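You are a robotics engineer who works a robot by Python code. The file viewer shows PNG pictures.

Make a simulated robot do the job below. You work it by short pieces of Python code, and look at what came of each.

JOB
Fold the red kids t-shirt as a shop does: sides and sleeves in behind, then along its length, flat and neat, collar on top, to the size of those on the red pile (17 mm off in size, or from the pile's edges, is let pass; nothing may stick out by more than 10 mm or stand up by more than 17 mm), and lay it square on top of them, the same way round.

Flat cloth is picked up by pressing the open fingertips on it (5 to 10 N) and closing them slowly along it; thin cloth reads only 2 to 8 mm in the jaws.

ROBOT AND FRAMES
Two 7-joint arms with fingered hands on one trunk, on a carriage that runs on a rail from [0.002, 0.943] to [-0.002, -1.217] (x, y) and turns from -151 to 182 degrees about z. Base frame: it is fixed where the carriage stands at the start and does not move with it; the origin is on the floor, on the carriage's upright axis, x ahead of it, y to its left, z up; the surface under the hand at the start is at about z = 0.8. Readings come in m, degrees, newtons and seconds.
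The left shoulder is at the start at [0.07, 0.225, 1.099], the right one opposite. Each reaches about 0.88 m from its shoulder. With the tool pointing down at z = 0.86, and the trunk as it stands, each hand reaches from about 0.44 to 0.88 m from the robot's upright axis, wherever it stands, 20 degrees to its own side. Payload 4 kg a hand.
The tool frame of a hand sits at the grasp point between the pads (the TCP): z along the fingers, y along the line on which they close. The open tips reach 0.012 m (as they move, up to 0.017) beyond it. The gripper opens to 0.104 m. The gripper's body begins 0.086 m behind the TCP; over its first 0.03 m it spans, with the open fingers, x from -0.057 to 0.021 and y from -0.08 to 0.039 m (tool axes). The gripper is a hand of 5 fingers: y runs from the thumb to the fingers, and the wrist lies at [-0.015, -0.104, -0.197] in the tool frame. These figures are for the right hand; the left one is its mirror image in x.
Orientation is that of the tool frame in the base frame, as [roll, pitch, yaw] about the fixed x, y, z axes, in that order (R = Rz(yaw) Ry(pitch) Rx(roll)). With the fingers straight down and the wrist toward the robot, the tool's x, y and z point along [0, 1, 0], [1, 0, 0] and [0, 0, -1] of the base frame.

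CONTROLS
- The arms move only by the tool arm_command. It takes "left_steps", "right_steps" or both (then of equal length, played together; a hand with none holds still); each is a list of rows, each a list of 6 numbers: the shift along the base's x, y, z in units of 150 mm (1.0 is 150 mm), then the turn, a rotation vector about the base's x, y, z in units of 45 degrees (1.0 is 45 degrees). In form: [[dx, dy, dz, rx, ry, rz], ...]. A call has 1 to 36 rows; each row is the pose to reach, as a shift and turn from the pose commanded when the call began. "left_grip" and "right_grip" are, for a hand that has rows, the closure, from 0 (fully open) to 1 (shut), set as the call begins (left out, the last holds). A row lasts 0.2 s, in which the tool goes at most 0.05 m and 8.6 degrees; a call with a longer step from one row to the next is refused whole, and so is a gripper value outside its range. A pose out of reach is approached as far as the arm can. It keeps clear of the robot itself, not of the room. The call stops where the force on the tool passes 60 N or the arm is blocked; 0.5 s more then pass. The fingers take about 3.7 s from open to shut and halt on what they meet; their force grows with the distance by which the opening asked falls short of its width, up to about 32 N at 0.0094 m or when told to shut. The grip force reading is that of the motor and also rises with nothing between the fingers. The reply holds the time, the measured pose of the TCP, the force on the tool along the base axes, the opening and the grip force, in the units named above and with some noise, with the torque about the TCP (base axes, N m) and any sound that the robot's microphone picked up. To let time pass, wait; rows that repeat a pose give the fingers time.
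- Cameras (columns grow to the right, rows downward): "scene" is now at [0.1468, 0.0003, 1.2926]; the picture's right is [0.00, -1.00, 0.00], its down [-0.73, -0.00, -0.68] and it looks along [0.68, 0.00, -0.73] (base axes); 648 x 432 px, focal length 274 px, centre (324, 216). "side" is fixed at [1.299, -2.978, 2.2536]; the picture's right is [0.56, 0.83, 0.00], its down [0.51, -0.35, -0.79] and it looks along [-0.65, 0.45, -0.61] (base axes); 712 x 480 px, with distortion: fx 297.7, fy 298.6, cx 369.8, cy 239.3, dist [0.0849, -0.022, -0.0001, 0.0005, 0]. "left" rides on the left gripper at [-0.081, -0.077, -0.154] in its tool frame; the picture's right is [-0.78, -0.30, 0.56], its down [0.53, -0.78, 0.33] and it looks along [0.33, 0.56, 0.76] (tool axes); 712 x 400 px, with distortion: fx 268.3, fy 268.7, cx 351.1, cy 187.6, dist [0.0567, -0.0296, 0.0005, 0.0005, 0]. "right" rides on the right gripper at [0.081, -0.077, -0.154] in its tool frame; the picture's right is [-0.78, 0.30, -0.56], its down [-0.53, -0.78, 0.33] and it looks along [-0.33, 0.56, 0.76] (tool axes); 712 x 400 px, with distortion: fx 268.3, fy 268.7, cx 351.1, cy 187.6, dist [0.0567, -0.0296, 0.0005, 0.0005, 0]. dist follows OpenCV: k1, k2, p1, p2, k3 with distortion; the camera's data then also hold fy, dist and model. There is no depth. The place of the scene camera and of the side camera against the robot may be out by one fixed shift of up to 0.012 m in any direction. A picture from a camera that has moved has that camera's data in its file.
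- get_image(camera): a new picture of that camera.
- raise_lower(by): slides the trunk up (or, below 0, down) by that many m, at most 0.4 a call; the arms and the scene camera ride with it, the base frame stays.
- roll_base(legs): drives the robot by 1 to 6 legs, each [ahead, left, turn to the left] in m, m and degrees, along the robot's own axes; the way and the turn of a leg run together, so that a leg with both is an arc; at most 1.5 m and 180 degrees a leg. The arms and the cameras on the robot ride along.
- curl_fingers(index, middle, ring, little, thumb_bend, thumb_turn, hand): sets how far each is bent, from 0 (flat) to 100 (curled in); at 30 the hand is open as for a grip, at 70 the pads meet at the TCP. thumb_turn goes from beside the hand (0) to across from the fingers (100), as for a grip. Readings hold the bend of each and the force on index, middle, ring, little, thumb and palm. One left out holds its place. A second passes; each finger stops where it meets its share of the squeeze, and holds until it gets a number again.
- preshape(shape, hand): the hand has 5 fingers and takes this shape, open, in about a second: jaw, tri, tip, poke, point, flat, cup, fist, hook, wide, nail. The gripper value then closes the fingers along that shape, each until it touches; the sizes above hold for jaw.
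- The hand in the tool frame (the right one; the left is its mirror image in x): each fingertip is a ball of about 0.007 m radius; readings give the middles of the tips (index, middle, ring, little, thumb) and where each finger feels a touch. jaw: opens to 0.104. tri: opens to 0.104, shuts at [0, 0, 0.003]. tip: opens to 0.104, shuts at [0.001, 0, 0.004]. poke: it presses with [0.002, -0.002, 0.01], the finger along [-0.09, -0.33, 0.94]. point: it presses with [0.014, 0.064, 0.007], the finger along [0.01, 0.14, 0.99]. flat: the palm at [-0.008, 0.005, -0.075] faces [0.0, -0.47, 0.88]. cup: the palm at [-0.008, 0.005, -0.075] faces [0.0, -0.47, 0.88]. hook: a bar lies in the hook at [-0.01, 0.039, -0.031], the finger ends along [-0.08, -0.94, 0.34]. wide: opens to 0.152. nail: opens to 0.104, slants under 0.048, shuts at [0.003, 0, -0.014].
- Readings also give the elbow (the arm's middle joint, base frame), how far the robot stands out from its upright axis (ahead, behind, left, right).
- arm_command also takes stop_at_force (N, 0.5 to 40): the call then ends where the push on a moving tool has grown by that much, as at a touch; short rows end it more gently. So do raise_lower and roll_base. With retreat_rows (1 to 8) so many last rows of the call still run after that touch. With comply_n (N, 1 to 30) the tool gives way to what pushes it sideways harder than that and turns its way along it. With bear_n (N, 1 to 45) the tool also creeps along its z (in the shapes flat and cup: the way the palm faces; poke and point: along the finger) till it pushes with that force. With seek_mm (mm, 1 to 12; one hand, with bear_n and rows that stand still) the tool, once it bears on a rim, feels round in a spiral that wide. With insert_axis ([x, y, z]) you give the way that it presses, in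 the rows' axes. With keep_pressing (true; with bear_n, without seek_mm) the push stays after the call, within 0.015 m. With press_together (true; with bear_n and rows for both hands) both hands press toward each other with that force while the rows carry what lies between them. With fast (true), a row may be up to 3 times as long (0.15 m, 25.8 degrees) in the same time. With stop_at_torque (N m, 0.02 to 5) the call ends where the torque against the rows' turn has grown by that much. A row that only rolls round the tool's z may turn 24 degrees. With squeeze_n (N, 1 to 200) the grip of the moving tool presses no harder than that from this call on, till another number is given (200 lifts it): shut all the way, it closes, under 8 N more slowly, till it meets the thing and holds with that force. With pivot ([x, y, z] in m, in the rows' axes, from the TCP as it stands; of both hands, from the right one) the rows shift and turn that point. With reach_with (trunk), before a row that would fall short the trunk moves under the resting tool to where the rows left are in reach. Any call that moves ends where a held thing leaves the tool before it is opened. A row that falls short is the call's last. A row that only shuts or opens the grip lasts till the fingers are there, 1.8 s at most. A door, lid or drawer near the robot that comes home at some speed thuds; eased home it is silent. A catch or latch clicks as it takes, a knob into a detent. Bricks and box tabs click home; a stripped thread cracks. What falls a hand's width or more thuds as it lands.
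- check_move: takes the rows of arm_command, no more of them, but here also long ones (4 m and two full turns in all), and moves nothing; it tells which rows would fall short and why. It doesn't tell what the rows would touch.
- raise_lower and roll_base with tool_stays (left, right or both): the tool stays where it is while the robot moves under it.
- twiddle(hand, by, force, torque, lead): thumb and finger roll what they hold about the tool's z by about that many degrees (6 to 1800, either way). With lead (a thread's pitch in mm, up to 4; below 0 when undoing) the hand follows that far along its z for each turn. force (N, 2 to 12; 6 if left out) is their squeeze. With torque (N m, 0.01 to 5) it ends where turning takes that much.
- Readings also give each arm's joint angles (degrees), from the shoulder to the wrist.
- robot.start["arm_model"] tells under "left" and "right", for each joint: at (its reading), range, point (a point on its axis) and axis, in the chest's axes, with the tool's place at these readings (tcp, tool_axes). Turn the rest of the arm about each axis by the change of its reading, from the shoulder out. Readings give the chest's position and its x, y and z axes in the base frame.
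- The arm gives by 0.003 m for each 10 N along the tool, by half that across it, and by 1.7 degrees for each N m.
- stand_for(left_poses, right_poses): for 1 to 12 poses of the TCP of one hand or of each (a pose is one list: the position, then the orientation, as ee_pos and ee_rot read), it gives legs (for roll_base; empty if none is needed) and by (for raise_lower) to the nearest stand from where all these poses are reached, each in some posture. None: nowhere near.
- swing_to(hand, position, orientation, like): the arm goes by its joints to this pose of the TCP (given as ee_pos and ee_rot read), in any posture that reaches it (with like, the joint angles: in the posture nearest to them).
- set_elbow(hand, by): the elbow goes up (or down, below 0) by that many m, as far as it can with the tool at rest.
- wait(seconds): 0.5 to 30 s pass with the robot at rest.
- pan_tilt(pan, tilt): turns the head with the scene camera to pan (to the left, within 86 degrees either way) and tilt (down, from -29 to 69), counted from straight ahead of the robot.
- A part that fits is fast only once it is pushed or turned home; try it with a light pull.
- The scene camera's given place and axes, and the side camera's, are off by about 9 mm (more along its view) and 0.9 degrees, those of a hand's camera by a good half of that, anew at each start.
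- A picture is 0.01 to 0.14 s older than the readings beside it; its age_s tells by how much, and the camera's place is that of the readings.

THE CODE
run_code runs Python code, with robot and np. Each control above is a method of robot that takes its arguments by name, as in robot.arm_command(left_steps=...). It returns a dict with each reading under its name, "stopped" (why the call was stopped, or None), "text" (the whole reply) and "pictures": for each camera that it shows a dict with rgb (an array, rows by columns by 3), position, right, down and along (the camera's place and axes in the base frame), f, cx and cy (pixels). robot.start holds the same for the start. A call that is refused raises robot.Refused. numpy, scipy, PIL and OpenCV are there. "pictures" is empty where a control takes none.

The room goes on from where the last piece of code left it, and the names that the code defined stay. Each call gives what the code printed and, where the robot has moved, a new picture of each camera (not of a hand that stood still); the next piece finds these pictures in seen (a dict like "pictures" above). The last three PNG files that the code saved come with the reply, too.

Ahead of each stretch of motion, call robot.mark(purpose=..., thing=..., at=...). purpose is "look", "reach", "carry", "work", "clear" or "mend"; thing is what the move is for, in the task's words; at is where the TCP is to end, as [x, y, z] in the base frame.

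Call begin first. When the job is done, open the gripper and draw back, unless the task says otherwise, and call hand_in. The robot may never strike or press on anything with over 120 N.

Request:
begin()

```text
The code runs in /workdir/runs/start0.
t: 0.0
left_ee_pos: [0.5624, 0.316, 1.1233]
left_ee_rot: [180.0, -0.1, 90.1]
left_wrist_force: [0.0, 0.0, 0.0]
left_torque: [0.0, 0.0, 0.0]
left_width: 0.1038
left_grasp_force: 0.0
left_shape: jaw
left_bend: [30.0, 30.0, 30.0, 30.0, 30.0, 97.0]
left_finger forces: [0.1, 0.1, 0.1, 0.0, 0.1, 0.0]
left_fingertips: [[-0.0063, 0.058, 0.0028], [0.0111, 0.0592, 0.004], [0.0278, 0.0598, 0.0003], [0.0423, 0.0568, -0.0184], [0.0005, -0.0592, 0.0022]]
left_joint angles: [95.1, 57.1, -56.7, 99.1, 74.1, -98.0, 36.0]
left_elbow: [0.267, 0.501, 1.128]
right_ee_pos: [0.5971, -0.1839, 1.1233]
right_ee_rot: [180.0, 0.0, 90.0]
right_wrist_force: [0.0, 0.0, 0.0]
right_torque: [0.0, 0.0, 0.0]
right_width: 0.1038
right_grasp_force: 0.1
right_shape: jaw
right_bend: [30.0, 30.0, 30.0, 30.0, 30.0, 97.0]
right_finger forces: [0.1, 0.0, 0.1, 0.0, 0.0, 0.0]
right_fingertips: [[0.0063, 0.0578, 0.0032], [-0.0112, 0.0588, 0.0042], [-0.0276, 0.059, -0.0006], [-0.043, 0.0572, -0.0187], [0.0001, -0.0582, 0.0031]]
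right_joint angles: [99.3, 39.1, -63.8, 94.5, -110.7, 98.9, -131.2]
right_elbow: [0.34, -0.425, 1.152]
trunk travel left (down, up): [-0.594, 0.346]
robot x, y, heading: [-0.0014, 0.0028, -0.0]
stands out: [0.67, 0.23, 1.16, 1.44]
chest position: [-0.0, -0.0, 1.0993]
chest axes: [[1.0, 0.0, 0.0], [0.0, 1.0, 0.0], [0.0, 0.0, 1.0]]
head pan, tilt: [0.2, 46.8]
at 0 s; pictures: scene, right, left, side
```

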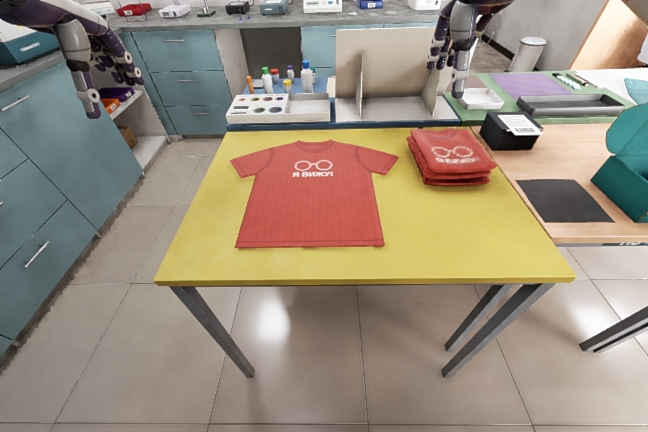

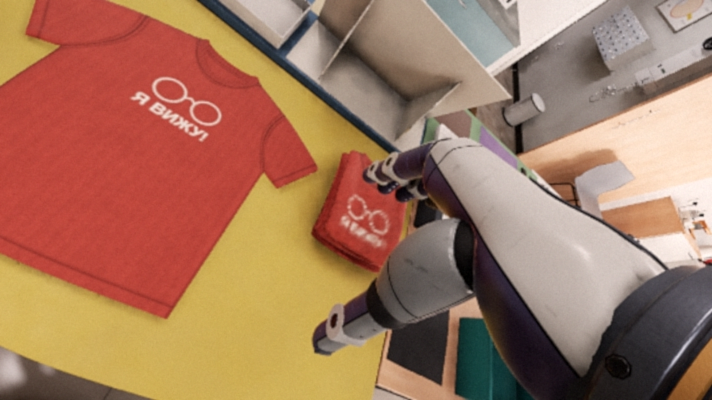

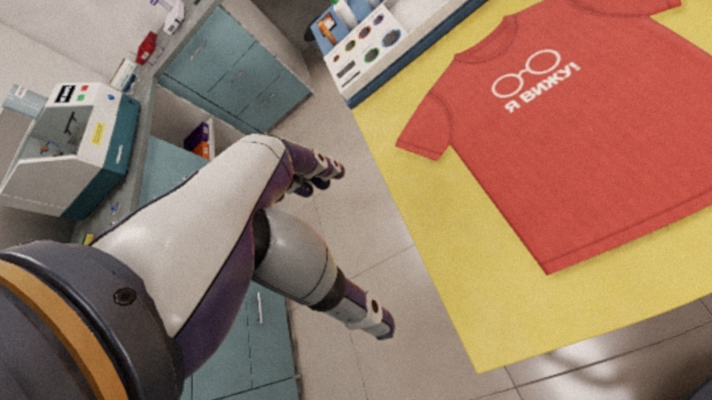

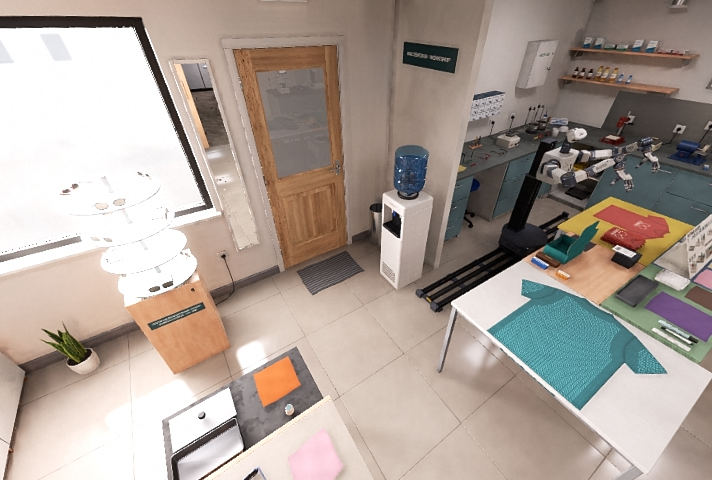

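```python
import pickle, cv2
from PIL import Image
S=robot.start
print(S.keys())
for k,v in S['pictures'].items():
    print(k,{a:(b if a!='rgb' else b.shape) for a,b in v.items()})
print(S['arm_model'])
def up(img,box,s,name):
    x0,y0,x1,y1=box
    im=Image.fromarray(img[y0:y1,x0:x1]).resize(((x1-x0)*s,(y1-y0)*s),Image.BICUBIC)
    im.save(name)
up(S['pictures']['scene']['rgb'],(210,110,520,290),4,'a.png')
up(S['pictures']['right']['rgb'],(270,120,450,300),5,'b.png')
```

```text
dict_keys(['stopped', 'text', 't', 'left_ee_pos', 'left_ee_rot', 'left_wrist_force', 'left_torque', 'left_width', 'left_grasp_force', 'left_shape', 'left_bend', 'left_finger forces', 'left_fingertips', 'left_joint angles', 'left_elbow', 'right_ee_pos', 'right_ee_rot', 'right_wrist_force', 'right_torque', 'right_width', 'right_grasp_force', 'right_shape', 'right_bend', 'right_finger forces', 'right_fingertips', 'right_joint angles', 'right_elbow', 'trunk travel left (down, up)', 'robot x, y, heading', 'stands out', 'chest position', 'chest axes', 'head pan, tilt', 'pictures', 'arm_model'])
scene {'position': array([1.4680e-01, 3.0000e-04, 1.2926e+00]), 'right': array([ 0.0034, -1.    ,  0.    ]), 'down': array([-0.7293, -0.0025, -0.6842]), 'along': array([ 0.6842,  0.0023, -0.7293]), 'f': 273.7, 'cx': 324.0, 'cy': 216.0, 'age_s': 0.037, 'rgb': (432, 648, 3)}
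right {'position': array([ 0.5196, -0.1041,  1.2786]), 'right': array([ 0.2969, -0.7766,  0.5557]), 'down': array([-0.7764, -0.5351, -0.3331]), 'along': array([ 0.5561, -0.3325, -0.7618]), 'f': 268.3, 'cx': 351.1, 'cy': 187.6, 'fy': 268.7, 'dist': array([ 0.0567, -0.0296,  0.0005,  0.0005,  0.    ]), 'model': 'radial', 'age_s': 0.033, 'rgb': (400, 712, 3)}
left {'position': array([0.4855, 0.2337, 1.2773]), 'right': array([-0.2936, -0.7756, -0.5587]), 'down': array([-0.7784,  0.5332, -0.3312]), 'along': array([ 0.5548,  0.3377, -0.7604]), 'f': 268.3, 'cx': 351.1, 'cy': 187.6, 'fy': 268.7, 'dist': array([ 0.0567, -0.0296,  0.0005,  0.0005,  0.    ]), 'model': 'radial', 'age_s': 0.023, 'rgb': (400, 712, 3)}
side {'position': array([ 1.299 , -2.978 ,  2.2536]), 'right': array([0.5648, 0.8253, 0.    ]), 'down': array([ 0.5071, -0.347 , -0.7889]), 'along': array([-0.6511,  0.4455, -0.6145]), 'f': 297.7, 'cx': 369.8, 'cy': 239.3, 'fy': 298.6, 'dist': array([ 0.0849, -0.022 , -0.0001,  0.0005,  0.    ]), 'model': 'radial', 'age_s': 0.031, 'rgb': (480, 712, 3)}
{'left': {'at': [95.08, 57.09, -56.73, 99.11, 74.13, -98.05, 35.97], 'range': [[-66.0, 170.0], [-23.0, 147.0], [-147.0, 147.0], [2.0, 144.0], [-164.0, 164.0], [-115.0, 115.0], [-172.0, 172.0]], 'point': [[0.07, 0.155, 0.0], [0.07, 0.225, 0.0], [0.1252, 0.3106, 0.0049], [0.267, 0.5014, 0.0285], [0.3367, 0.457, 0.0922], [0.4579, 0.3304, 0.2213], [0.491, 0.3306, 0.1774]], 'axis': [[0.0, -1.0, 0.0], [-0.0885, 0.0, 0.9961], [-0.5411, -0.8396, -0.0481], [0.5328, -0.298, -0.792], [-0.5567, 0.5815, -0.5933], [-0.4674, -0.8097, -0.355], [-0.6021, -0.0025, 0.7984]], 'slides': [False, False, False, False, False, False, False], 'tcp': [0.5624, 0.316, 0.024], 'tool_axes': [[-0.0019, 1.0, 0.0017], [1.0, 0.0019, 0.0004], [0.0004, 0.0017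, -1.0]]}, 'right': {'at': [99.28, 39.1, -63.81, 94.46, -110.73, 98.89, -131.15], 'range': [[-66.0, 170.0], [-23.0, 147.0], [-147.0, 147.0], [2.0, 144.0], [-164.0, 164.0], [-115.0, 115.0], [-172.0, 172.0]], 'point': [[0.07, -0.155, 0.0], [0.07, -0.225, 0.0], [0.1481, -0.2893, 0.0128], [0.3401, -0.4255, 0.0531], [0.3998, -0.3609, 0.1092], [0.4926, -0.1991, 0.2213], [0.5257, -0.1991, 0.1774]], 'axis': [[0.0, -1.0, 0.0], [0.1612, 0.0, -0.9869], [0.7659, -0.6307, 0.1251], [-0.4193, -0.3425, 0.8408], [0.4263, 0.7434, 0.5154], [-0.6012, 0.6586, -0.4527], [0.6019, 0.0005, -0.7986]], 'slides': [False, False, False, False, False, False, False], 'tcp': [0.597, -0.184, 0.0241], 'tool_axes': [[0.0002, 1.0, 0.0008], [1.0, -0.0002, 0.0001], [0.0001, 0.0008, -1.0]]}}
at 0 s; pictures: a.png, b.png
```

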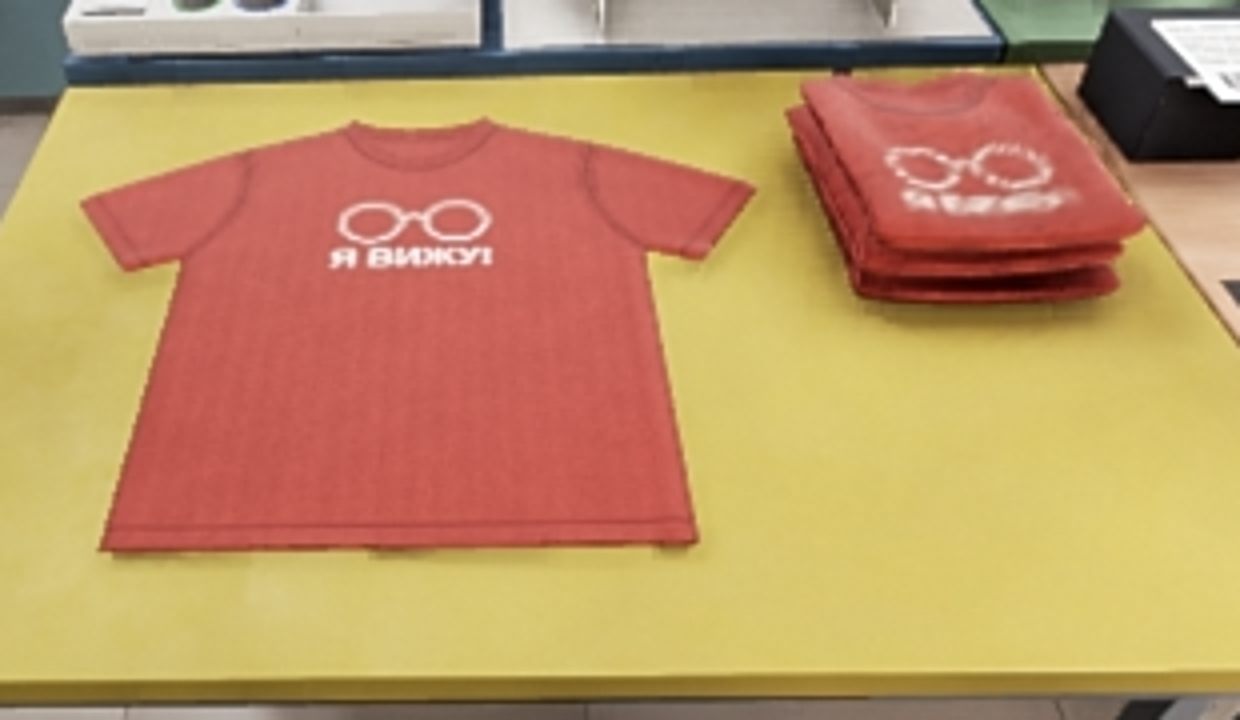

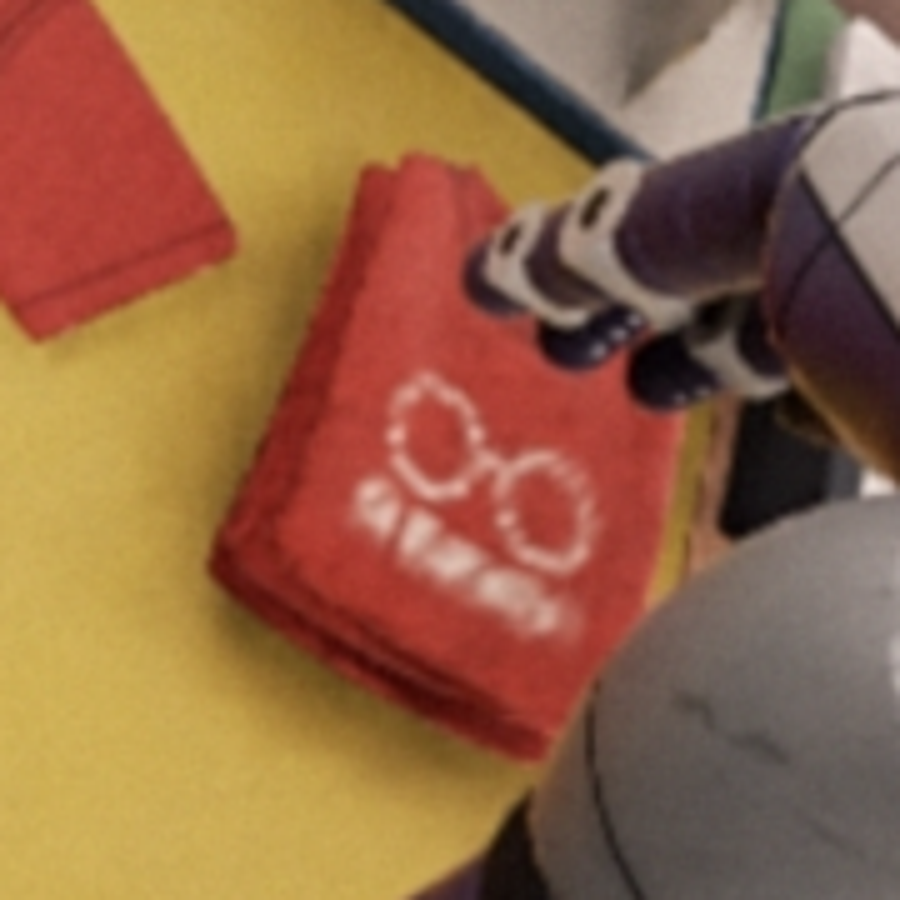

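```python
def ray(c,u,v):
    if 'dist' in c:
        K=np.array([[c['f'],0,c['cx']],[0,c['fy'],c['cy']],[0,0,1]])
        p=cv2.undistortPoints(np.array([[[u,v]]],float),K,np.array(c['dist']))[0,0]
    else: p=[(u-c['cx'])/c['f'],(v-c['cy'])/c['f']]
    d=p[0]*np.array(c['right'])+p[1]*np.array(c['down'])+np.array(c['along'])
    return np.array(c['position']),d/np.linalg.norm(d)
def onz(c,u,v,z):
    o,d=ray(c,u,v); return o+d*(z-o[2])/d[2]
def proj(c,P):
    P=np.asarray(P,float); sh=P.shape[:-1]; Q=P.reshape(-1,3)-c['position']
    x=Q@c['right']; y=Q@c['down']; z=Q@c['along']; z=np.where(z<1e-3,1e-3,z)
    x=x/z;y=y/z
    if 'dist' in c:
        k1,k2,p1,p2,k3=c['dist']; r2=x*x+y*y; 
        bad=r2>3.2
        rad=1+k1*r2+k2*r2*r2+k3*r2**3
        x,y=x*rad+2*p1*x*y+p2*(r2+2*x*x), y*rad+p1*(r2+2*y*y)+2*p2*x*y
        x=np.where(bad,100,x)
    u=x*c['f']+c['cx']; v=y*c.get('fy',c['f'])+c['cy']
    return np.stack([u,v],-1).reshape(*sh,2)
def tri(obs):
    A=np.zeros((3,3));b=np.zeros(3)
    for c,u,v in obs:
        o,d=ray(c,u,v);M=np.eye(3)-np.outer(d,d);A+=M;b+=M@o
    P=np.linalg.solve(A,b)
    return P,[np.round(proj(c,P)-[u,v],1) for c,u,v in obs]
def avg(cam,n=6):
    L=[robot.get_image(camera=cam) for i in range(n)]
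    L=[l['pictures'][cam] if 'pictures' in l else l for l in L]
    c=dict(L[-1]); c['rgb']=np.mean([l['rgb'].astype(float) for l in L],0).round().astype(np.uint8)
    return c
def top(c,z,name=None,xr=(0.3,0.95),yr=(-0.6,0.45),s=1200,grid=0.05):
    H=int((xr[1]-xr[0])*s);W=int((yr[1]-yr[0])*s)
    X=xr[1]-(np.arange(H)+.5)/s;Y=yr[1]-(np.arange(W)+.5)/s
    P=np.stack([*np.meshgrid(X,Y,indexing='ij'),np.full((H,W),z)],-1)
    uv=proj(c,P).astype(np.float32)
    im=cv2.remap(c['rgb'],uv[...,0],uv[...,1],cv2.INTER_CUBIC)
    if grid:
        ov=im.copy()
        for x in np.arange(np.ceil(xr[0]/grid)*grid,xr[1],grid):
            r=int((xr[1]-x)*s);cv2.line(ov,(0,r),(W,r),(0,0,255),1)
        for y in np.arange(np.ceil(yr[0]/grid)*grid,yr[1],grid):
            r=int((yr[1]-y)*s);cv2.line(ov,(r,0),(r,H),(0,0,255),1)
        im=cv2.addWeighted(ov,.3,im,.7,0)
        for x in np.arange(np.ceil(xr[0]/grid)*grid,xr[1],grid):
            r=int((xr[1]-x)*s);cv2.putText(im,'%.2f'%x,(0,r),0,.42,(0,0,0),1)
        for y in np.arange(np.ceil(yr[0]/grid)*grid,yr[1],grid):
            r=int((yr[1]-y)*s);cv2.putText(im,'%.2f'%y,(r-18,H-5),0,.42,(0,0,0),1)
    if name: Image.fromarray(im).save(name)
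    return im
r=robot.get_image(camera='scene'); print(r.keys(), r.get('t'))
C0={k:avg(k) for k in ['scene','left','right']}
for k in C0: print(k,C0[k]['position'],C0[k]['along'])
up(C0['left']['rgb'],(340,0,712,400),3,'a.png')
up(C0['right']['rgb'],(0,0,420,400),3,'b.png')
up(C0['scene']['rgb'],(140,110,590,300),3,'c.png')
```

```text
dict_keys(['stopped', 'text', 'taken', 'pictures']) None
scene [1.4680e-01 3.0000e-04 1.2926e+00] [ 0.6842  0.0023 -0.7293]
left [0.4855 0.2337 1.2773] [ 0.5548  0.3377 -0.7604]
right [ 0.5196 -0.1041  1.2786] [ 0.5561 -0.3325 -0.7618]
at 0 s; pictures: a.png, b.png, c.png
```

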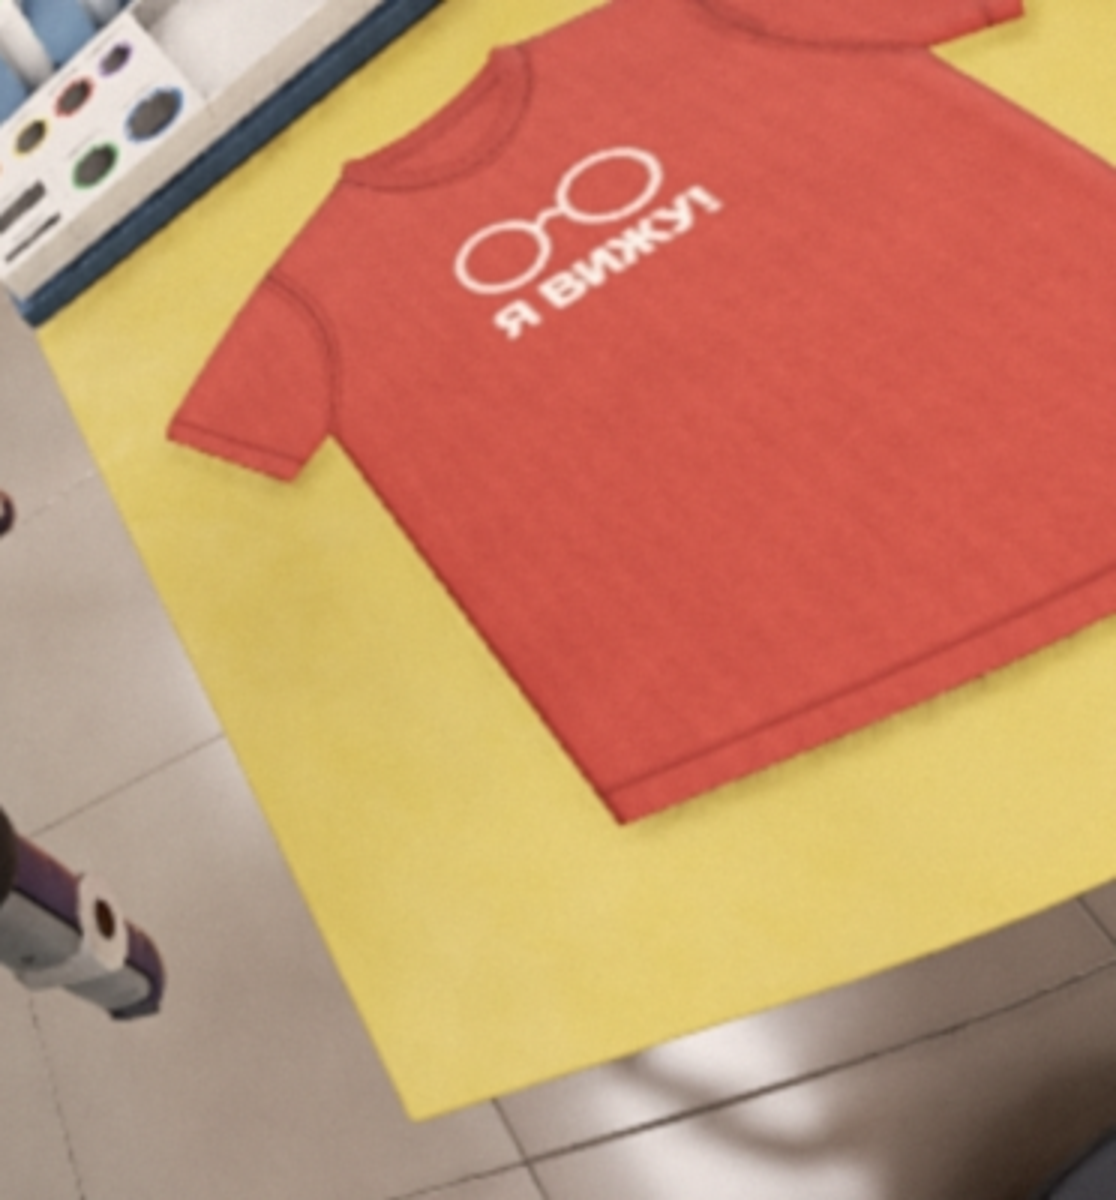

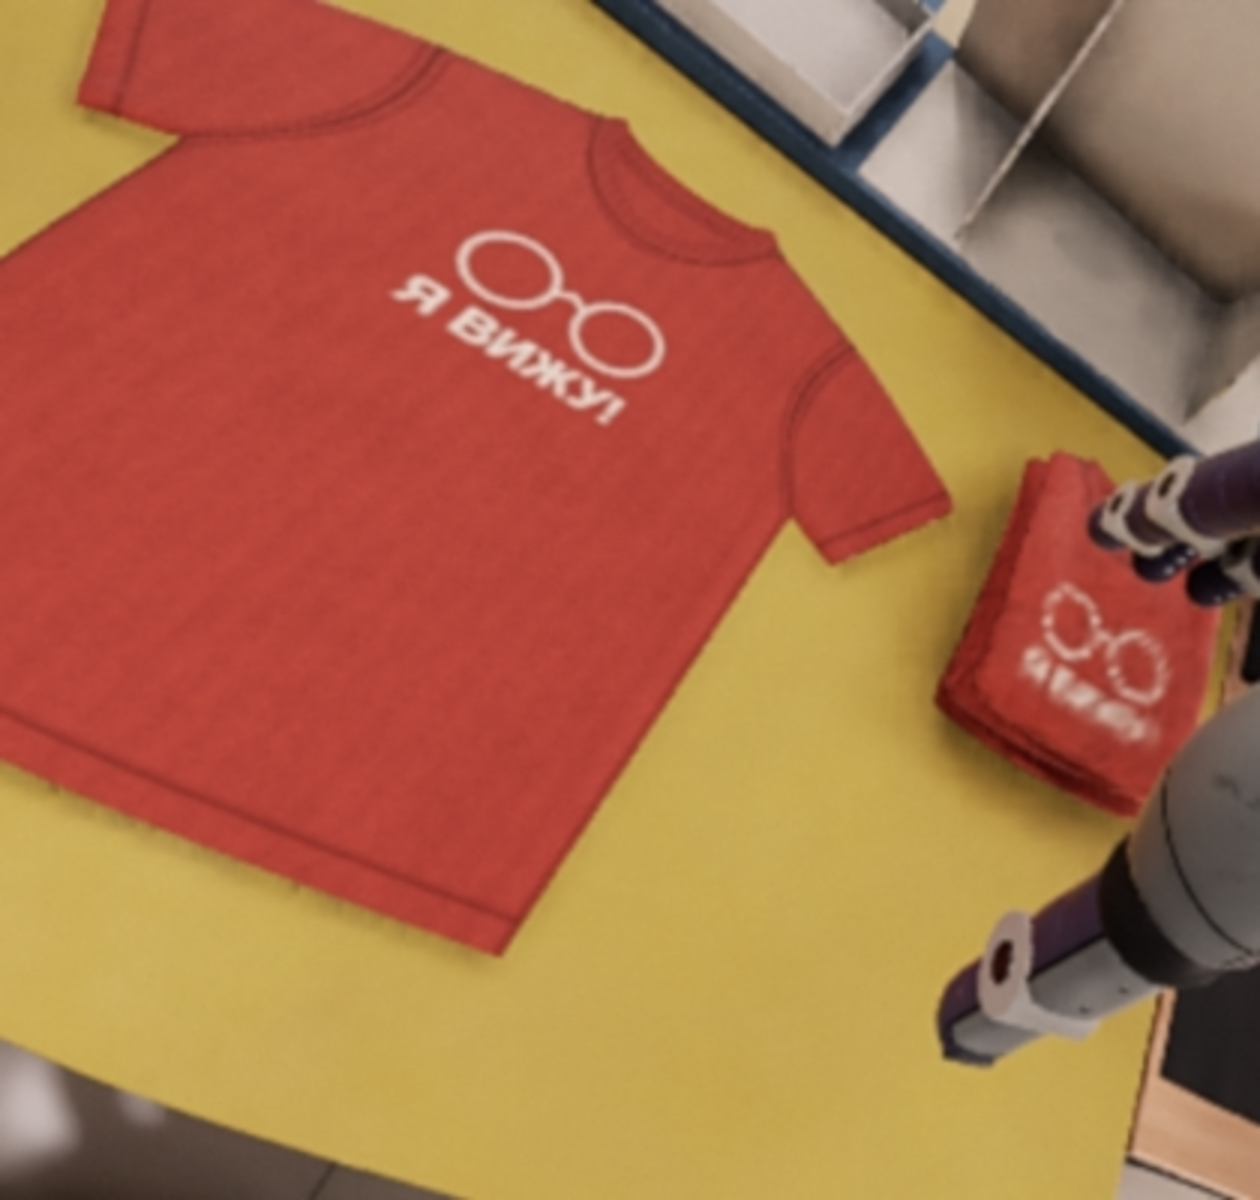

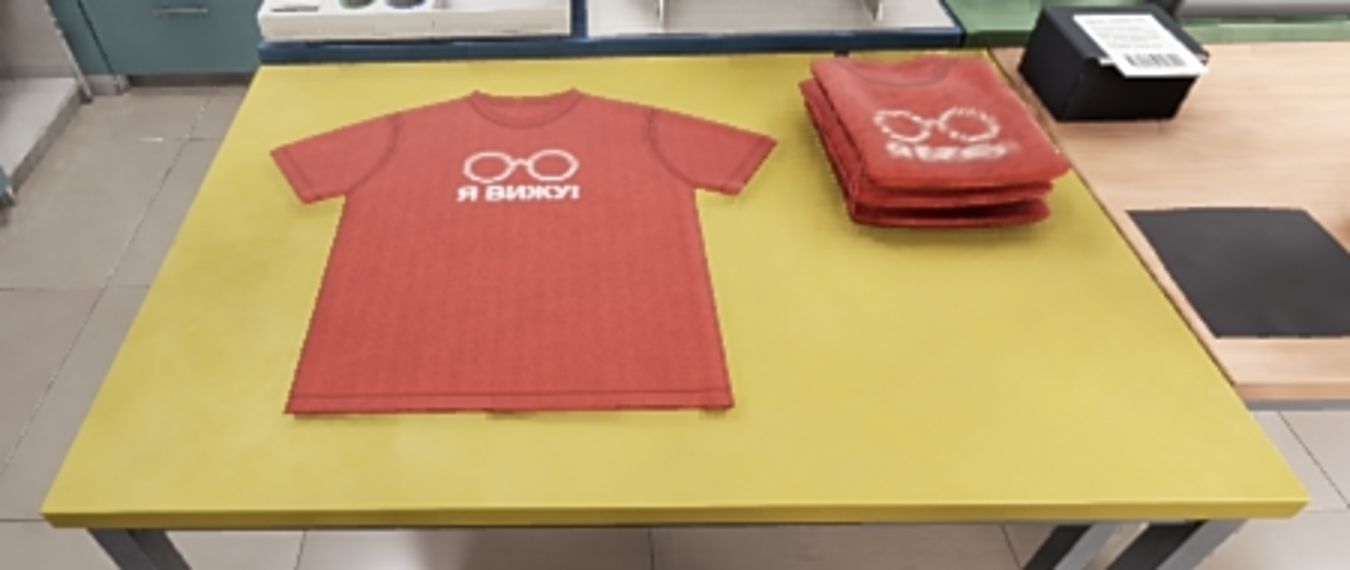

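```python
L=lambda x,y:(C0['left'],340+x/3-.5,y/3-.5)
R=lambda x,y:(C0['right'],x/3-.5,y/3-.5)
Sc=lambda x,y:(C0['scene'],140+x/3-.5,110+y/3-.5)
pts={
'hemL':[L(622,825),Sc(285,413)],
'hemR':[R(501,956),Sc(734,407)],
'pitL':[L(332,431),R(184,137),Sc(346,196)],
'pitR':[L(928,48),R(791,516),Sc(695,189)],
'slvL_lo':[L(293,482),R(78,102),Sc(303,204)],
'slvR_lo':[L(1024,14),R(833,565),Sc(739,194)],
'slvL_hi':[L(166,436),Sc(270,152)],
'slvR_hi':[R(953,508),Sc(777,142)],
'neckL':[L(346,162),R(625,120),Sc(476,91)],
'neckR':[L(494,47),R(773,232),Sc(575,89)],
'bridge':[L(548,214),R(567,295),Sc(520,161)],
'tabNL':[L(413,1122),Sc(42,513)],
'tabFL':[L(36,329),Sc(259,67)],
'pilebridge':[R(1103,635),Sc(930,122)],
}
for k,o in pts.items():
    P,e=tri(o);print(k,P.round(4),e, [onz(*a,0.805)[:2].round(3) for a in o])
    if len(o)==3: print('    LR',tri(o[:2])[0].round(4))
for k,n in zip(C0,'abc'): top(C0[k],0.805,n+'.png')
```

```text
hemL [0.5271 0.2126 0.7783] [array([ 1.1, -2.1]), array([-1.4,  0.7])] [array([0.523, 0.216]), array([0.509, 0.199])]
hemR [ 0.5149 -0.1295  0.807 ] [array([1.2, 1. ]), array([-0.9, -0.2])] [array([ 0.515, -0.128]), array([ 0.516, -0.132])]
pitL [0.7913 0.2135 0.7864] [array([2. , 0.9]), array([4.1, 1.1]), array([-2.1, -0.8])] [array([0.784, 0.216]), array([0.779, 0.206]), array([0.764, 0.199])]
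    LR [0.7892 0.2155 0.7915]
pitR [ 0.7939 -0.1312  0.785 ] [array([ 3.7, -2.9]), array([ 1.7, -1. ]), array([-2.1,  1.6])] [array([ 0.781, -0.11 ]), array([ 0.779, -0.128]), array([ 0.776, -0.133])]
    LR [ 0.7958 -0.1297  0.7777]
slvL_lo [0.7736 0.251  0.7898] [array([1.7, 0.4]), array([3.5, 0.9]), array([-1.9, -0.6])] [array([0.767, 0.253]), array([0.764, 0.243]), array([0.752, 0.237])]
    LR [0.7722 0.2529 0.7932]
slvR_lo [ 0.7786 -0.1701  0.788 ] [array([ 4.5, -4.3]), array([ 1.9, -1.4]), array([-2.8,  2.4])] [array([ 0.767, -0.147]), array([ 0.765, -0.166]), array([ 0.768, -0.174])]
    LR [ 0.782  -0.1698  0.7759]
slvL_hi [0.8937 0.3145 0.7619] [array([ 0.2, -0.6]), array([-0.4,  0.3])] [array([0.858, 0.309]), array([0.835, 0.288])]
slvR_hi [ 0.854  -0.2224  0.8052] [array([1., 1.]), array([-1. , -0.1])] [array([ 0.855, -0.219]), array([ 0.854, -0.226])]
neckL [0.9868 0.0983 0.7829] [array([ 1.3, -0.1]), array([2.1, 0.9]), array([-1.7, -0.2])] [array([0.967, 0.106]), array([0.965, 0.093]), array([0.949, 0.088])]
    LR [0.9845 0.1012 0.7857]
neckR [ 0.9886 -0.0146  0.7824] [array([ 1.7, -1. ]), array([2.1, 0.6]), array([-2. ,  0.4])] [array([ 0.966, -0.   ]), array([ 0.965, -0.015]), array([ 0.954, -0.021])]
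    LR [ 0.987  -0.0107  0.7831]
bridge [0.8363 0.0436 0.7921] [array([ 2.5, -0.8]), array([2.8, 0.2]), array([-2.2,  0.3])] [array([0.829, 0.052]), array([0.825, 0.043]), array([0.82 , 0.036])]
    LR [0.8355 0.0473 0.7922]
tabNL [0.4448 0.3705 0.7701] [array([ 1.3, -2.3]), array([-2. ,  0.6])] [array([0.446, 0.364]), array([0.426, 0.342])]
tabFL [1.1072 0.3806 0.7453] [array([-0.1,  1. ]), array([ 0.5, -0.5])] [array([1.04 , 0.363]), array([0.999, 0.34 ])]
pilebridge [ 0.7937 -0.3385  0.8679] [array([1.3, 0.9]), array([-1.3,  0.2])] [array([ 0.836, -0.37 ]), array([ 0.89 , -0.393])]
at 0 s; pictures: a.png, b.png, c.png
```

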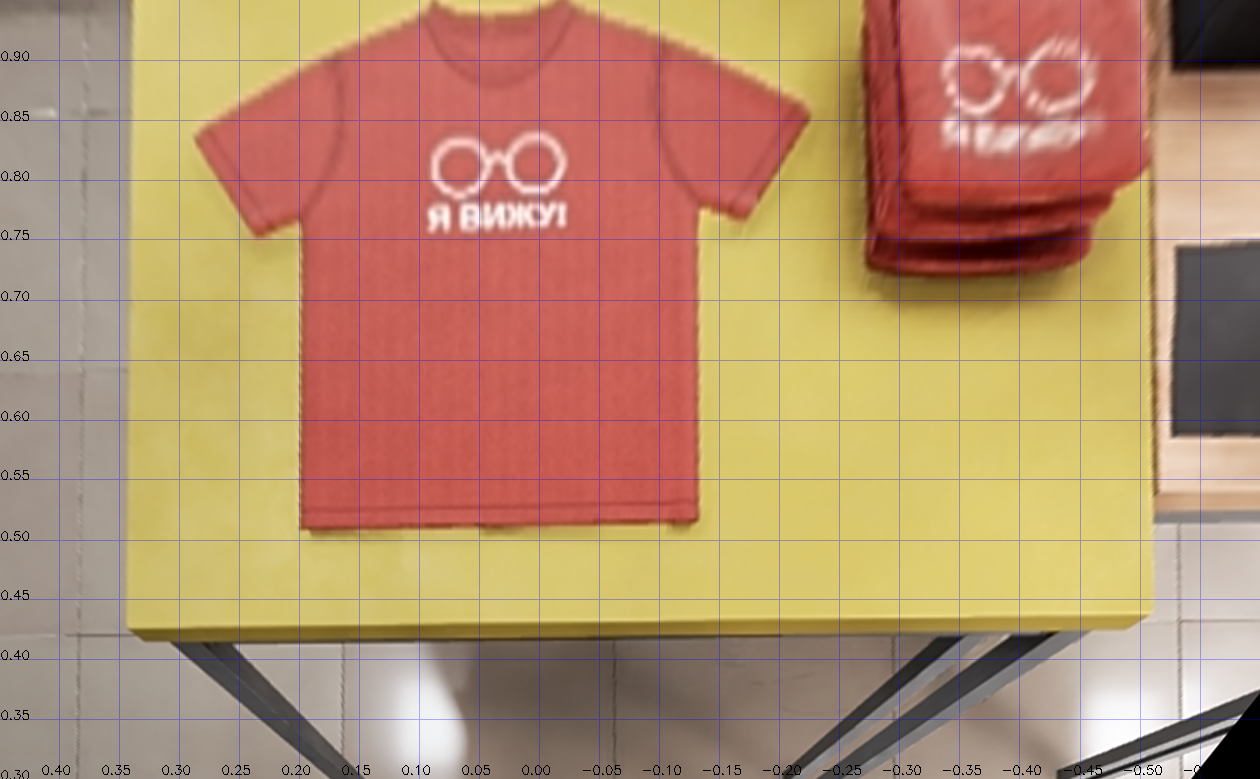

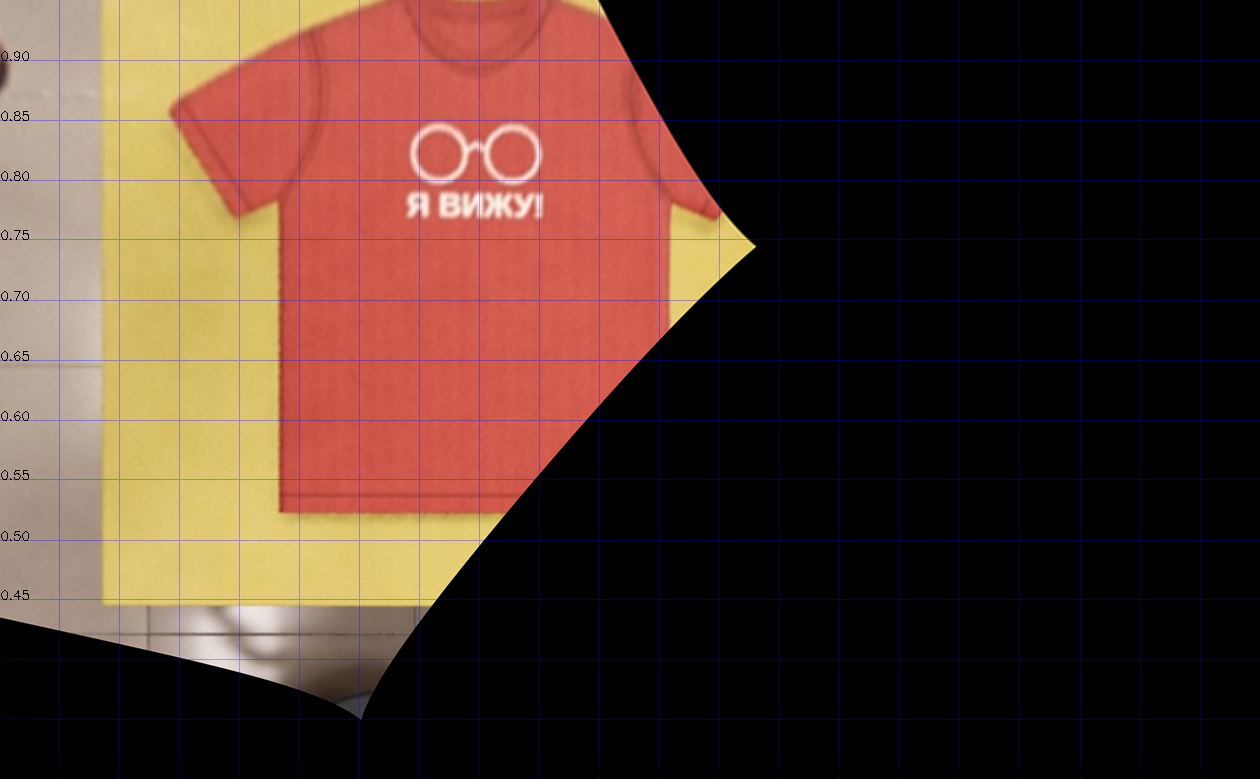

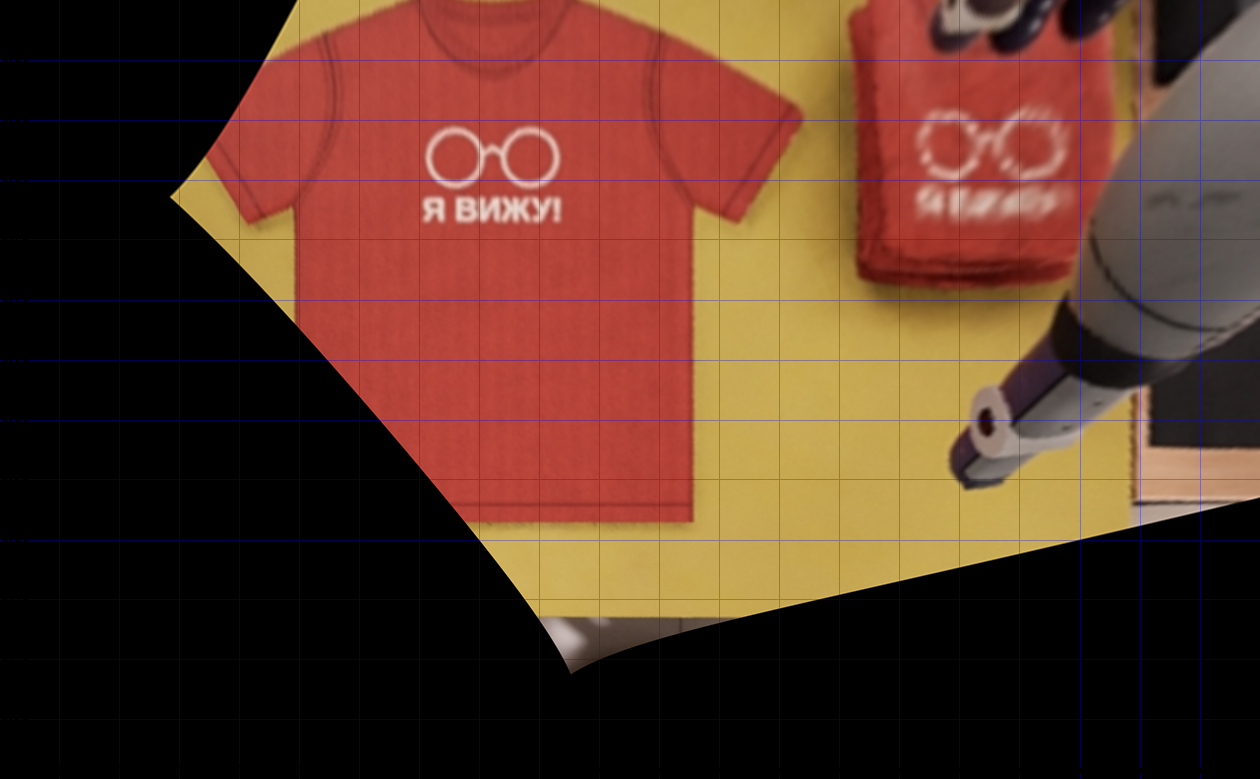

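```python
from scipy.optimize import least_squares
from scipy.spatial.transform import Rotation as Rot
def corr(c,p):
    # p: shift (camera axes) and turn (camera axes)
    M=np.stack([c['right'],c['down'],c['along']],1)
    d=dict(c); d['position']=np.array(c['position'])+M@p[:3]
    M2=M@Rot.from_rotvec(p[3:]).as_matrix()
    d['right'],d['down'],d['along']=M2.T
    return d
names=['scene','left','right']
pts2=dict(pts); pts2.pop('pilebridge')
pts2['tabNR']=[Sc(1308,501)]
def which(c): 
    for n in names:
        if c is C0[n]: return n
keys=[k for k in pts2 if len(pts2[k])>1]
def res(x,zp=0.8,zs=0.005):
    cs={n:corr(C0[n],x[6*i:6*i+6]) for i,n in enumerate(names)}
    z=x[18]; r=[]
    for j,k in enumerate(keys):
        P=[x[19+2*j],x[20+2*j],z+(0 if k.startswith('tab') else 0.003)]
        for c,u,v in pts2[k]: r+=list((proj(cs[which(c)],P)-[u,v])/0.5)
    for i,n in enumerate(names):
        s=1 if n=='scene' else .55
        r+=list(x[6*i:6*i+3]/(0.006*s))+list(x[6*i+3:6*i+6]/(np.radians(.55)*s))
    r.append((z-zp)/zs)
    return np.array(r)
x0=np.r_[np.zeros(18),0.8,np.concatenate([onz(*pts2[k][0],0.8)[:2] for k in keys])]
for zs in (0.05,0.003):
    o=least_squares(res,x0,kwargs=dict(zs=zs),loss='soft_l1');x=o.x
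    print('z',x[18],o.cost)
    for i,n in enumerate(names): print(n,(x[6*i:6*i+3]*1000).round(1),np.degrees(x[6*i+3:6*i+6]).round(2))
    for j,k in enumerate(keys): print(k,x[19+2*j:21+2*j].round(4))
CAL={n:x[6*i:6*i+6].copy() for i,n in enumerate(names)}
K0={n:corr(C0[n],CAL[n]) for n in names}
a=[top(K0[n],0.86,xr=(0.66,1.0),yr=(-0.5,-0.2),s=2000) for n in ('scene','right')]
Image.fromarray(np.hstack(a)).save('a.png')
a=[top(K0[n],0.803,xr=(0.66,1.0),yr=(-0.5,-0.2),s=2000) for n in ('scene','right')]
Image.fromarray(np.hstack(a)).save('b.png')
up(C0['scene']['rgb'],(395,118,510,198),10,'c.png')
```

```text
z 0.7998040675276242 21.789657065650474
scene [1.8 3.7 3.9] [ 0.58 -0.69  1.15]
left [-1.4 -0.1 -5.3] [ 0.1   0.94 -0.26]
right [-1.  -0.6  1.8] [0.04 0.05 0.09]
hemL [0.5185 0.2076]
hemR [ 0.5175 -0.1266]
pitL [0.7817 0.2068]
pitR [ 0.7813 -0.1278]
slvL_lo [0.7664 0.2444]
slvR_lo [ 0.7674 -0.1659]
slvL_hi [0.8565 0.2997]
slvR_hi [ 0.857  -0.2198]
neckL [0.9678 0.0939]
neckR [ 0.9682 -0.0145]
bridge [0.8286 0.0411]
tabNL [0.4401 0.3579]
tabFL [1.0396 0.3547]
z 0.7999779995323493 21.789895361566693
scene [1.8 3.6 3.9] [ 0.58 -0.68  1.15]
left [-1.4 -0.2 -5.4] [ 0.11  0.94 -0.26]
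right [-1.  -0.6  1.8] [0.04 0.05 0.09]
hemL [0.5184 0.2076]
hemR [ 0.5175 -0.1265]
pitL [0.7816 0.2067]
pitR [ 0.7812 -0.1278]
slvL_lo [0.7663 0.2444]
slvR_lo [ 0.7673 -0.1659]
slvL_hi [0.8564 0.2996]
slvR_hi [ 0.8568 -0.2197]
neckL [0.9676 0.0939]
neckR [ 0.9681 -0.0145]
bridge [0.8285 0.0411]
tabNL [0.4401 0.3578]
tabFL [1.0394 0.3546]
at 0 s; pictures: a.png, b.png, c.png
```

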